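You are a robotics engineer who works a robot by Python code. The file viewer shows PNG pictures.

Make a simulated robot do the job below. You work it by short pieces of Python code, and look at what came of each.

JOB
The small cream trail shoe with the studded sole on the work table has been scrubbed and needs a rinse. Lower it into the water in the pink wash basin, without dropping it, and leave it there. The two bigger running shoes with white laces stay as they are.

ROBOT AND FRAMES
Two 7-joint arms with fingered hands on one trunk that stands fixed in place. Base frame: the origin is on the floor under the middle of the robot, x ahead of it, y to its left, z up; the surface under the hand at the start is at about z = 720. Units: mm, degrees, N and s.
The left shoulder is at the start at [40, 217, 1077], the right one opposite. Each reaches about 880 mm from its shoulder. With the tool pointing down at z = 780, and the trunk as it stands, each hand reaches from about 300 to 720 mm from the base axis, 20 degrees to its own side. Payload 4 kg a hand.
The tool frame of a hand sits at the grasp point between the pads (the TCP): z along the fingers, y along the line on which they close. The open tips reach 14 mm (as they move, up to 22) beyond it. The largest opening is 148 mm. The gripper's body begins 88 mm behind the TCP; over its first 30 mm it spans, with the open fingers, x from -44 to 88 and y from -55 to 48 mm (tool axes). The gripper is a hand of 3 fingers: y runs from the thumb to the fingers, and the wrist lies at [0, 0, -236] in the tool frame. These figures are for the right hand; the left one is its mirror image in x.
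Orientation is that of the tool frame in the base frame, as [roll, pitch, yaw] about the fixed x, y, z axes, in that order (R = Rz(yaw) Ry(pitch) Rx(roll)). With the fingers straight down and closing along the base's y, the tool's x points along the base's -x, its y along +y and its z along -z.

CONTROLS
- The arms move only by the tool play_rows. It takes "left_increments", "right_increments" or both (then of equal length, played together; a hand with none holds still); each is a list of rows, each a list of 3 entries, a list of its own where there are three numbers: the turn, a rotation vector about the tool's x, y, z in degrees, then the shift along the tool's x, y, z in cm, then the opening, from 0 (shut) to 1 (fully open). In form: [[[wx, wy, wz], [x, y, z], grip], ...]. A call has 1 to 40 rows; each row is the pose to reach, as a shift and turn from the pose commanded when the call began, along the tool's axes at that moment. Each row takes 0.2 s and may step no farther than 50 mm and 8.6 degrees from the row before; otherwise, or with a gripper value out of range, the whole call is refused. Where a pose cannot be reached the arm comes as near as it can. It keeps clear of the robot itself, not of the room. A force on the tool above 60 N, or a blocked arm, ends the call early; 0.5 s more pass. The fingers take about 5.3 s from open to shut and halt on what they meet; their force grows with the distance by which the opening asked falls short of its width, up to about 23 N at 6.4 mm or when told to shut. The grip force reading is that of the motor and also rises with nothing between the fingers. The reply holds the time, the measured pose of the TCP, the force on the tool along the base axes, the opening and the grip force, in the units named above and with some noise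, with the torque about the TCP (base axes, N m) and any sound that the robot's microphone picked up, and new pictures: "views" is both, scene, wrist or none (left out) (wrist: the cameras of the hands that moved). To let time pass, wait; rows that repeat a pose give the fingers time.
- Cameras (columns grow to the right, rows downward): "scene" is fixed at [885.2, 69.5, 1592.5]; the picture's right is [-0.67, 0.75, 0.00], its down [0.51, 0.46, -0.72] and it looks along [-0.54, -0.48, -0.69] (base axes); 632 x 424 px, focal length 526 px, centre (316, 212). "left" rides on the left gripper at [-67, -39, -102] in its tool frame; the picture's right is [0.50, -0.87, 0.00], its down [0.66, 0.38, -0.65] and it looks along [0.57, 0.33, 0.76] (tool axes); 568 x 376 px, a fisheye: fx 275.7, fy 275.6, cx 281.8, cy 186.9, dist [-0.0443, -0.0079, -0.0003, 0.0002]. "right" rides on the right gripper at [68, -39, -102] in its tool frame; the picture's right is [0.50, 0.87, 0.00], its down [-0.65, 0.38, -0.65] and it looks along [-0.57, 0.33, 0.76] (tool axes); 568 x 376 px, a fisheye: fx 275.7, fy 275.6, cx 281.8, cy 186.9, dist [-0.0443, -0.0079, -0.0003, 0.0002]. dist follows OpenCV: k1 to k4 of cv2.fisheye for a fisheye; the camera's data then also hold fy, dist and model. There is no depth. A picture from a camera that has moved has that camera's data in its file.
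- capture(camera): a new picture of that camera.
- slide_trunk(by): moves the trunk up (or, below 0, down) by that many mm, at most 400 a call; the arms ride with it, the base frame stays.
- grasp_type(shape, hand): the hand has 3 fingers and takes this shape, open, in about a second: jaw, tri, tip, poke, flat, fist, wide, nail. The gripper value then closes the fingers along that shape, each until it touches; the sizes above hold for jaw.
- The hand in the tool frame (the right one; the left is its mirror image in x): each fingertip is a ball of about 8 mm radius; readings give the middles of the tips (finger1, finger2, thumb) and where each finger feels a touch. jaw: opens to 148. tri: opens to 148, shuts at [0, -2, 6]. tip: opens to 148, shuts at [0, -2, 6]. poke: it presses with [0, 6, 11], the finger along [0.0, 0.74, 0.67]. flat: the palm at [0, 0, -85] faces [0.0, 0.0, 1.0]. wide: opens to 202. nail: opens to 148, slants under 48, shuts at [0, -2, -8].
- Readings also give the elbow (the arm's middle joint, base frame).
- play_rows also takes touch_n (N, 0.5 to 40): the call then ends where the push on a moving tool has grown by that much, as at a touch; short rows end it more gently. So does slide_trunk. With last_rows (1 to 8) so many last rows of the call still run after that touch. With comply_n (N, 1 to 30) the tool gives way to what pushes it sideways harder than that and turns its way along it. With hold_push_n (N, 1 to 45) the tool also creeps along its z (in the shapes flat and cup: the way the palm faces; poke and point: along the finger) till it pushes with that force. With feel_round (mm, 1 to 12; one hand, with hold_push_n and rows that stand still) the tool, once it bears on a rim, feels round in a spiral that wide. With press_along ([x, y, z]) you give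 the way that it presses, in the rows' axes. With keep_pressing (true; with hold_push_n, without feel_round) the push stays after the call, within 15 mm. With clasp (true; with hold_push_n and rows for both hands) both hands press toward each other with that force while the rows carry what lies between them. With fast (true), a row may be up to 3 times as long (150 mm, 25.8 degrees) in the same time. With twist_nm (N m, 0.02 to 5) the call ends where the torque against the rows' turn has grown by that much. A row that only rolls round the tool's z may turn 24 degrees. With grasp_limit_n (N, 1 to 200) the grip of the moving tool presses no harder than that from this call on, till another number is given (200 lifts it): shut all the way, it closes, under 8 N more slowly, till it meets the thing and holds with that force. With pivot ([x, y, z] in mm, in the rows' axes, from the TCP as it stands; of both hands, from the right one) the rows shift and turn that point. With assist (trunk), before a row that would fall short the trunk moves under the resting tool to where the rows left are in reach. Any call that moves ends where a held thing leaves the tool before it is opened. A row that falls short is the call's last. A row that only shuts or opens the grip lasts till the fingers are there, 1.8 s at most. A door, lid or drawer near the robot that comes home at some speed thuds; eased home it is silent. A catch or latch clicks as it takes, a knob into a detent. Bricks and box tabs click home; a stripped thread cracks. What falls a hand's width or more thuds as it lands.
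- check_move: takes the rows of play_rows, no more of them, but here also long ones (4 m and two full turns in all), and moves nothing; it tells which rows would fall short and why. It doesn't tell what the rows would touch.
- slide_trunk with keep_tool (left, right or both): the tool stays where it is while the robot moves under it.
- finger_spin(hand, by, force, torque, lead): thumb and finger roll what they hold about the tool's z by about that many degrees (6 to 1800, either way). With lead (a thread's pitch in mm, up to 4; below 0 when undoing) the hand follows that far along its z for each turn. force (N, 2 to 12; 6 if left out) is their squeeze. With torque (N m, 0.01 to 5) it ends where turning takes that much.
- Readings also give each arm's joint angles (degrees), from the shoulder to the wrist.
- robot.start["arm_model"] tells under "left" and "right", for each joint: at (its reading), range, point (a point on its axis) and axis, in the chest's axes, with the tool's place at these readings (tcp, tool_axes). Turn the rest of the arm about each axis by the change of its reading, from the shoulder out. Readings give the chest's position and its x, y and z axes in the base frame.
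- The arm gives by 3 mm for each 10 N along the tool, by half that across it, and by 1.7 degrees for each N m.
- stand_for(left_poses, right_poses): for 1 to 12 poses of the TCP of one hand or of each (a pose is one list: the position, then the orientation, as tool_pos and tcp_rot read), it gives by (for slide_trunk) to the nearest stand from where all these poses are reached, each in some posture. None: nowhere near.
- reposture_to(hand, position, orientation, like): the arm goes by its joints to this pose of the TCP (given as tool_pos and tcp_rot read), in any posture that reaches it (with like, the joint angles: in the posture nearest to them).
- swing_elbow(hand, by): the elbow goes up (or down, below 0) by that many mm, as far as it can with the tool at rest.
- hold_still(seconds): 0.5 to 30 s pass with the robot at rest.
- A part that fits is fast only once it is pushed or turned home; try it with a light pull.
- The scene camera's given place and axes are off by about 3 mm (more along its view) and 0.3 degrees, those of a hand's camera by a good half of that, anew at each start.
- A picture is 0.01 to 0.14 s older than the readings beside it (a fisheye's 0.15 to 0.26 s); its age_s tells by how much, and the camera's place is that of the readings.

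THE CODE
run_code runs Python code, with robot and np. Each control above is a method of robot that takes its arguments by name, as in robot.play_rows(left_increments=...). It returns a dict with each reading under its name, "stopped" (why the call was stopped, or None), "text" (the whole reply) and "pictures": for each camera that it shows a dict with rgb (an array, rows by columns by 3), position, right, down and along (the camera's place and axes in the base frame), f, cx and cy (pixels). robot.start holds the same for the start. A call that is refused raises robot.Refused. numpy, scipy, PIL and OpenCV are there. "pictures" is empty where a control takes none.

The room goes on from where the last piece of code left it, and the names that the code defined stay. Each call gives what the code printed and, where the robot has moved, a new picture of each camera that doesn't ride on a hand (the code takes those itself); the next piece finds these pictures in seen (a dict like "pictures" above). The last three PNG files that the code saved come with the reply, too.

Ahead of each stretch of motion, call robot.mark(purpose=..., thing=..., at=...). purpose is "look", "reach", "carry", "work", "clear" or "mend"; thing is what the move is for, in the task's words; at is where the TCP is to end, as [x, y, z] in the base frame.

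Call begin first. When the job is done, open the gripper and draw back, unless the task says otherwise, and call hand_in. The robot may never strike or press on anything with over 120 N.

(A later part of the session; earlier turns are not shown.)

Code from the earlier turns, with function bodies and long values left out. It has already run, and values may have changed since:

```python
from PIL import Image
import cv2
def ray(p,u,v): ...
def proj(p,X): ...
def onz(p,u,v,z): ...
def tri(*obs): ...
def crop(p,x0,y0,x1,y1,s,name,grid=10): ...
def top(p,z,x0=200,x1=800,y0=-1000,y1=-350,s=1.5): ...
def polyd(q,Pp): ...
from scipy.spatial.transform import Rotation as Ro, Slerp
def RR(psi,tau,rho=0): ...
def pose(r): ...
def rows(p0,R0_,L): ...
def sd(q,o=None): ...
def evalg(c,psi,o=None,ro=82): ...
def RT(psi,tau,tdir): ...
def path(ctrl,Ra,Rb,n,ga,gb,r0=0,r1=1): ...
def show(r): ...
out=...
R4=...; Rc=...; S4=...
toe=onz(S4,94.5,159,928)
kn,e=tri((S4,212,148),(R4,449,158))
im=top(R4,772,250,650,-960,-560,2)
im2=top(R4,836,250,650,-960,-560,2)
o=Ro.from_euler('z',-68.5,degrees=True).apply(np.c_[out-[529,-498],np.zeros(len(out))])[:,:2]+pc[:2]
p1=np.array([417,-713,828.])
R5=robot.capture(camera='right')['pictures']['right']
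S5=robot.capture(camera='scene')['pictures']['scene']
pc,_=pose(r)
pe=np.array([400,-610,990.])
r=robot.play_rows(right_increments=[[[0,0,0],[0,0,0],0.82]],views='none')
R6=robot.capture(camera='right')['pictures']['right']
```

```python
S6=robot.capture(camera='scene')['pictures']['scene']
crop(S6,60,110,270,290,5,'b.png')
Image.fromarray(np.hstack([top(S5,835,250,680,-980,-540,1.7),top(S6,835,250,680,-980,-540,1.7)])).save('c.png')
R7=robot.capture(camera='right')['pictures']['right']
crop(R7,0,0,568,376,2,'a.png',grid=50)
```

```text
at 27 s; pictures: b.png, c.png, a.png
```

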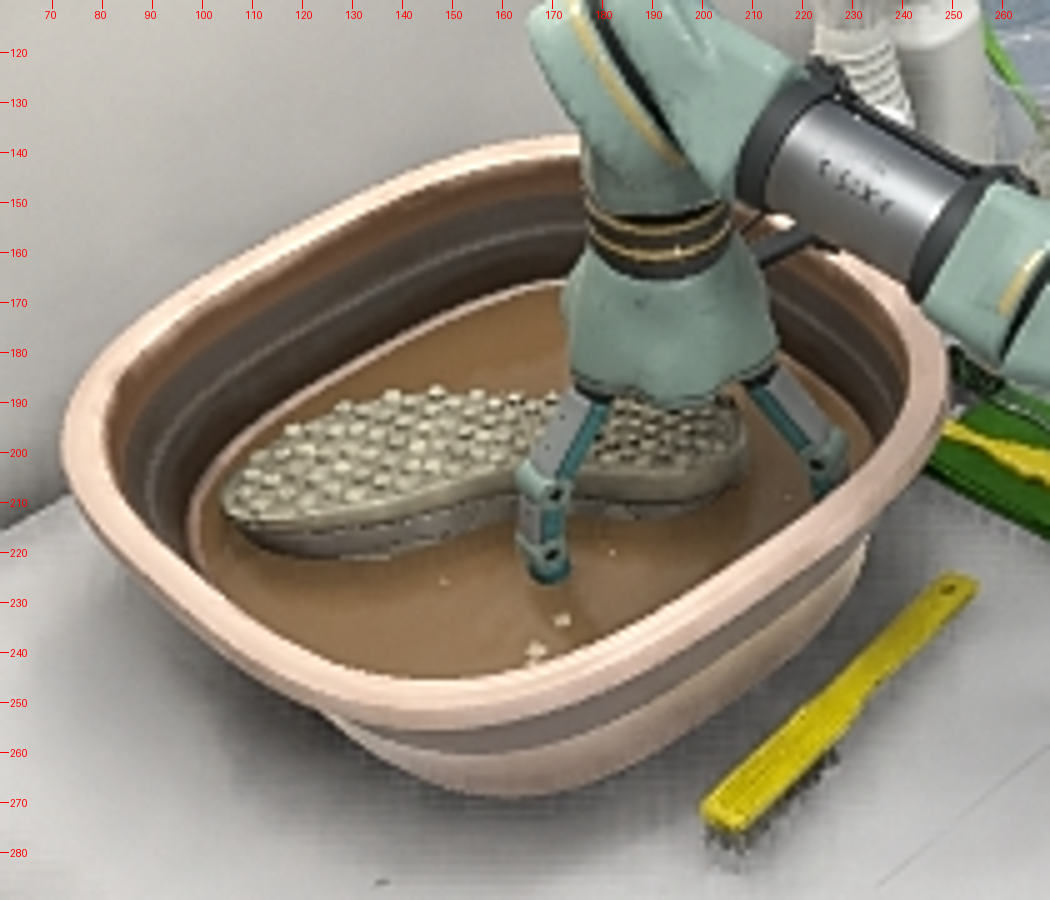

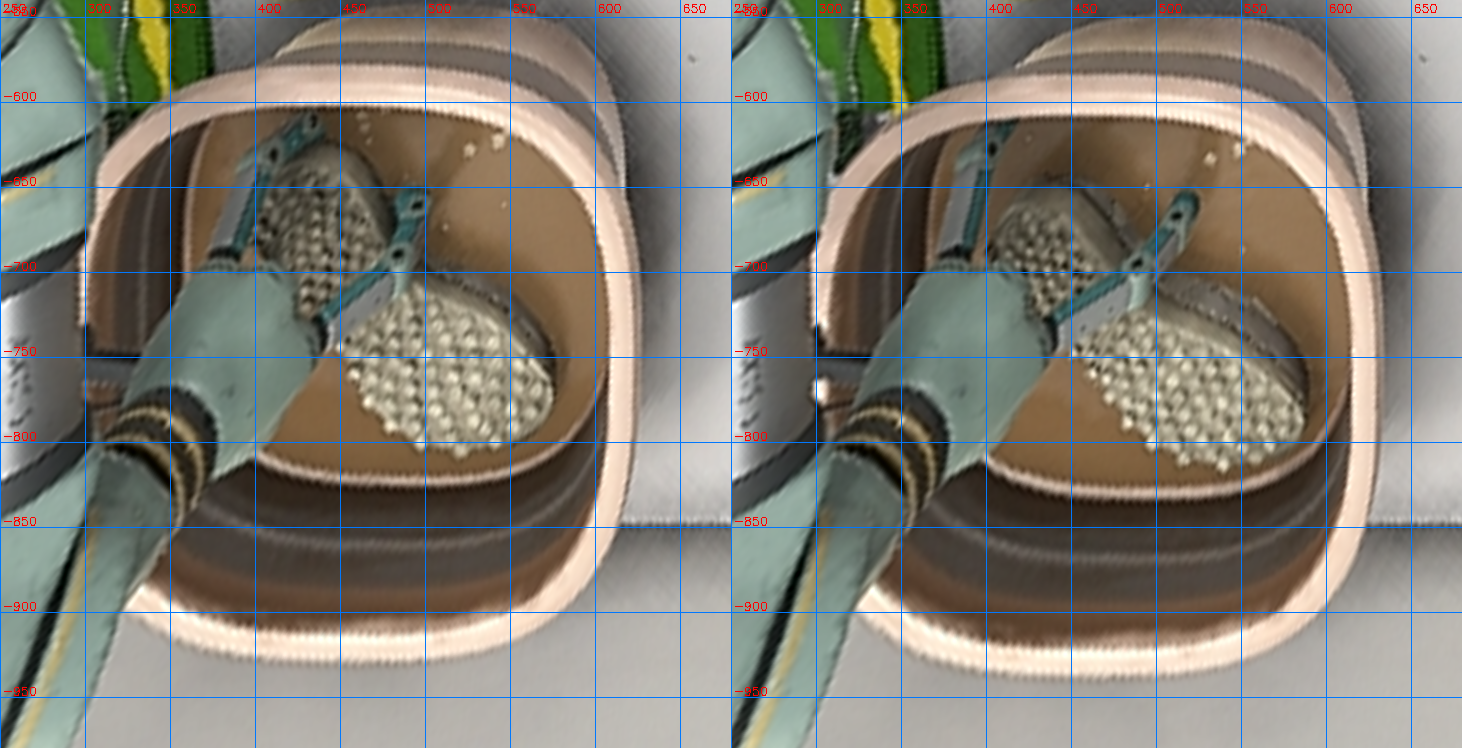

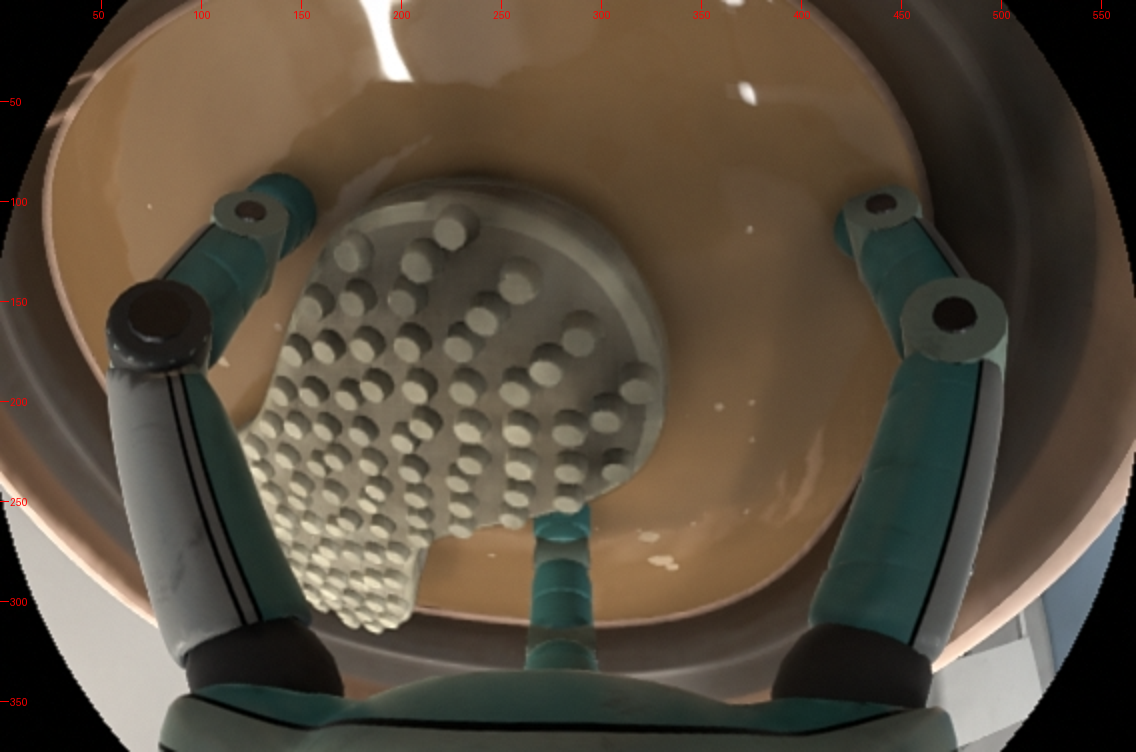

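```python
pe=np.array([400,-590,1000.])
robot.mark(purpose='clear',thing='small cream trail shoe',at=pe.tolist())
L=path([pc,pc+[-3,0,110],pc+[-5,0,200],pe],Rc,Rc,13,0.82,0.82)
L=[(p,R,0.82+0.18*float(np.clip((p[2]-850)/140,0,1))) for p,R,g in L]
r=robot.play_rows(right_increments=rows(pc,Rc,L),views='none'); show(r)
S7=robot.capture(camera='scene')['pictures']['scene']
crop(S7,60,110,270,290,5,'b.png')
R8=robot.capture(camera='right')['pictures']['right']
crop(R8,0,0,568,376,2,'a.png',grid=50)
```

```text
stopped None
t: 30.4
right_tool_pos: [399.4, -591.0, 999.7]
right_tcp_rot: [-177.1, 5.4, 147.7]
right_wrist_force: [-0.3, 0.5, 0.0]
right_moment: [0.01, -0.01, 0.01]
right_width: 145.5
right_grasp_force: 0.1
right_shape: jaw
right_fingertips: [[70.6, 40.5, 6.3], [-71.7, 41.4, 4.7], [0.8, -82.4, 5.3]]
right_joint angles: [95.5, 10.9, 65.2, 86.0, 35.9, 140.4, -29.0]
right_elbow: [391.5, -312.4, 1126.1]
right joints allow a turn about the tool's z of: [220.0, -240.0]
trunk travel left (down, up): [-246.0, 259.0]
chest position: [5.2, -2.0, 1075.8]
chest axes: [[1.0, 0.0, -0.0046], [0.0, 1.0, 0.0015], [0.0046, -0.0015, 1.0]]
at 31 s; pictures: scene, b.png, a.png
```

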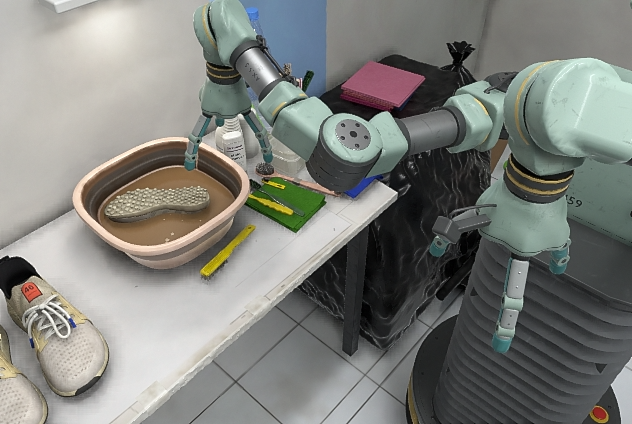

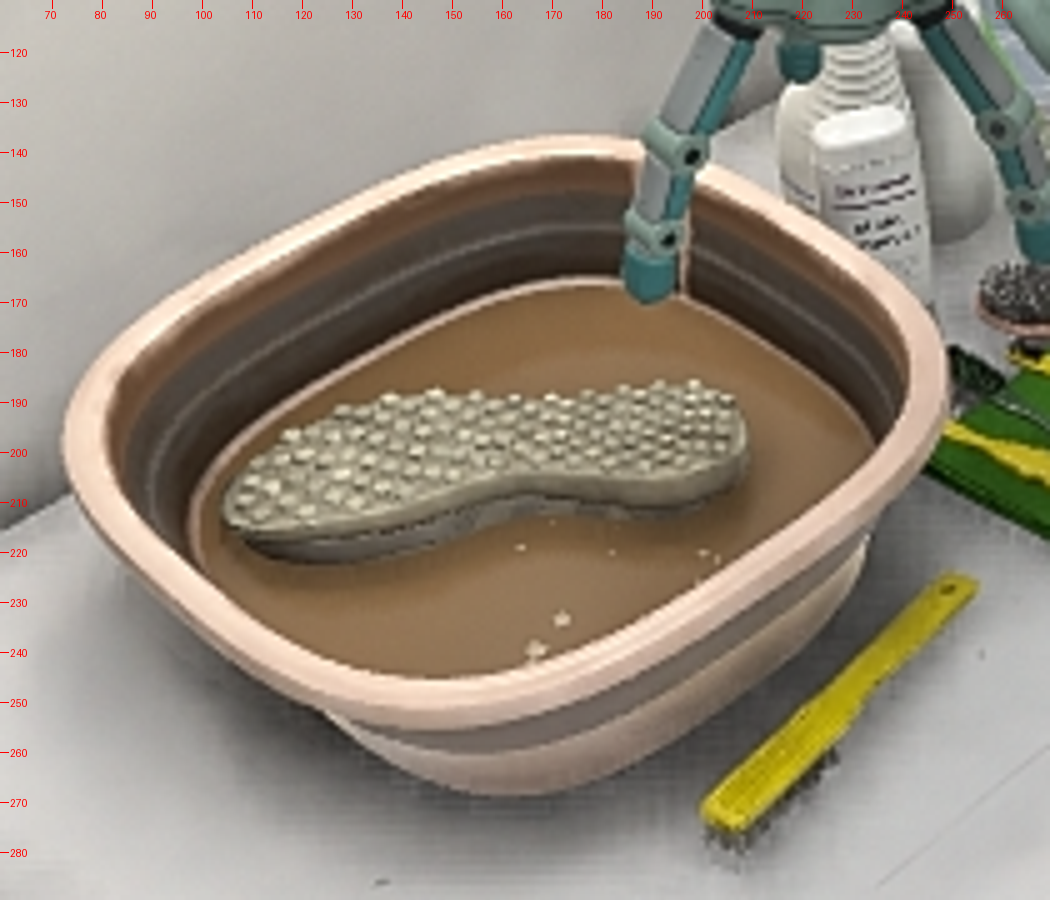

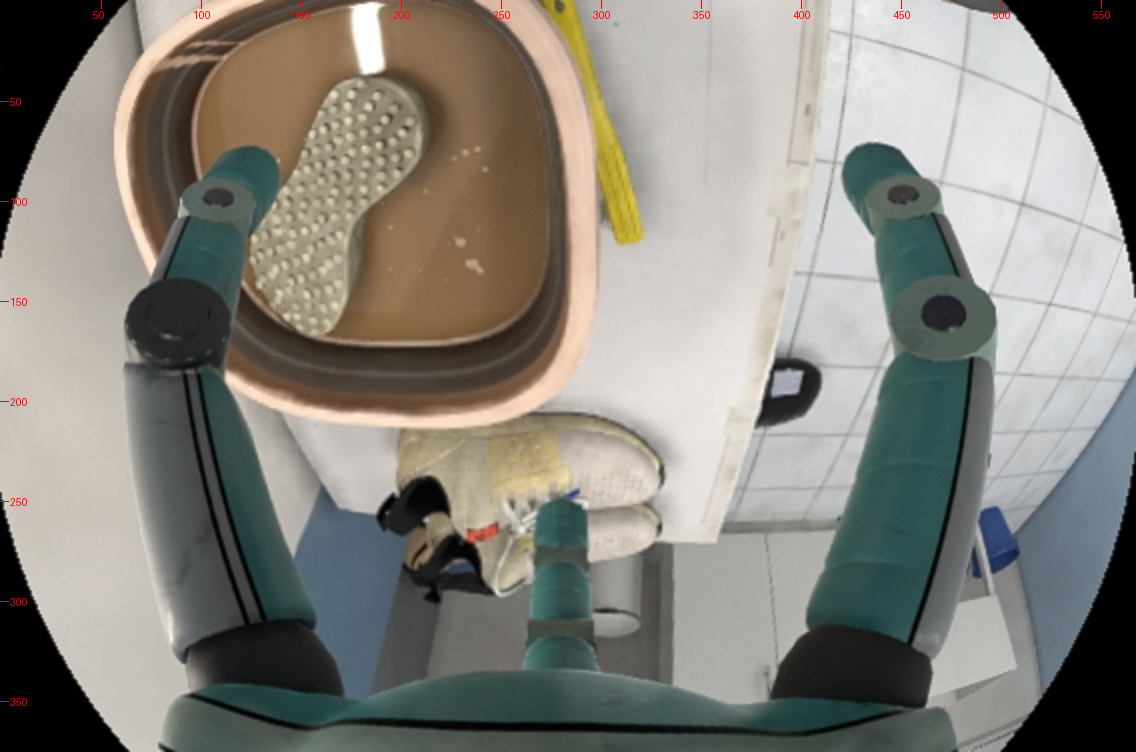

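Request:
hand_in()

```text
Handed in.
```

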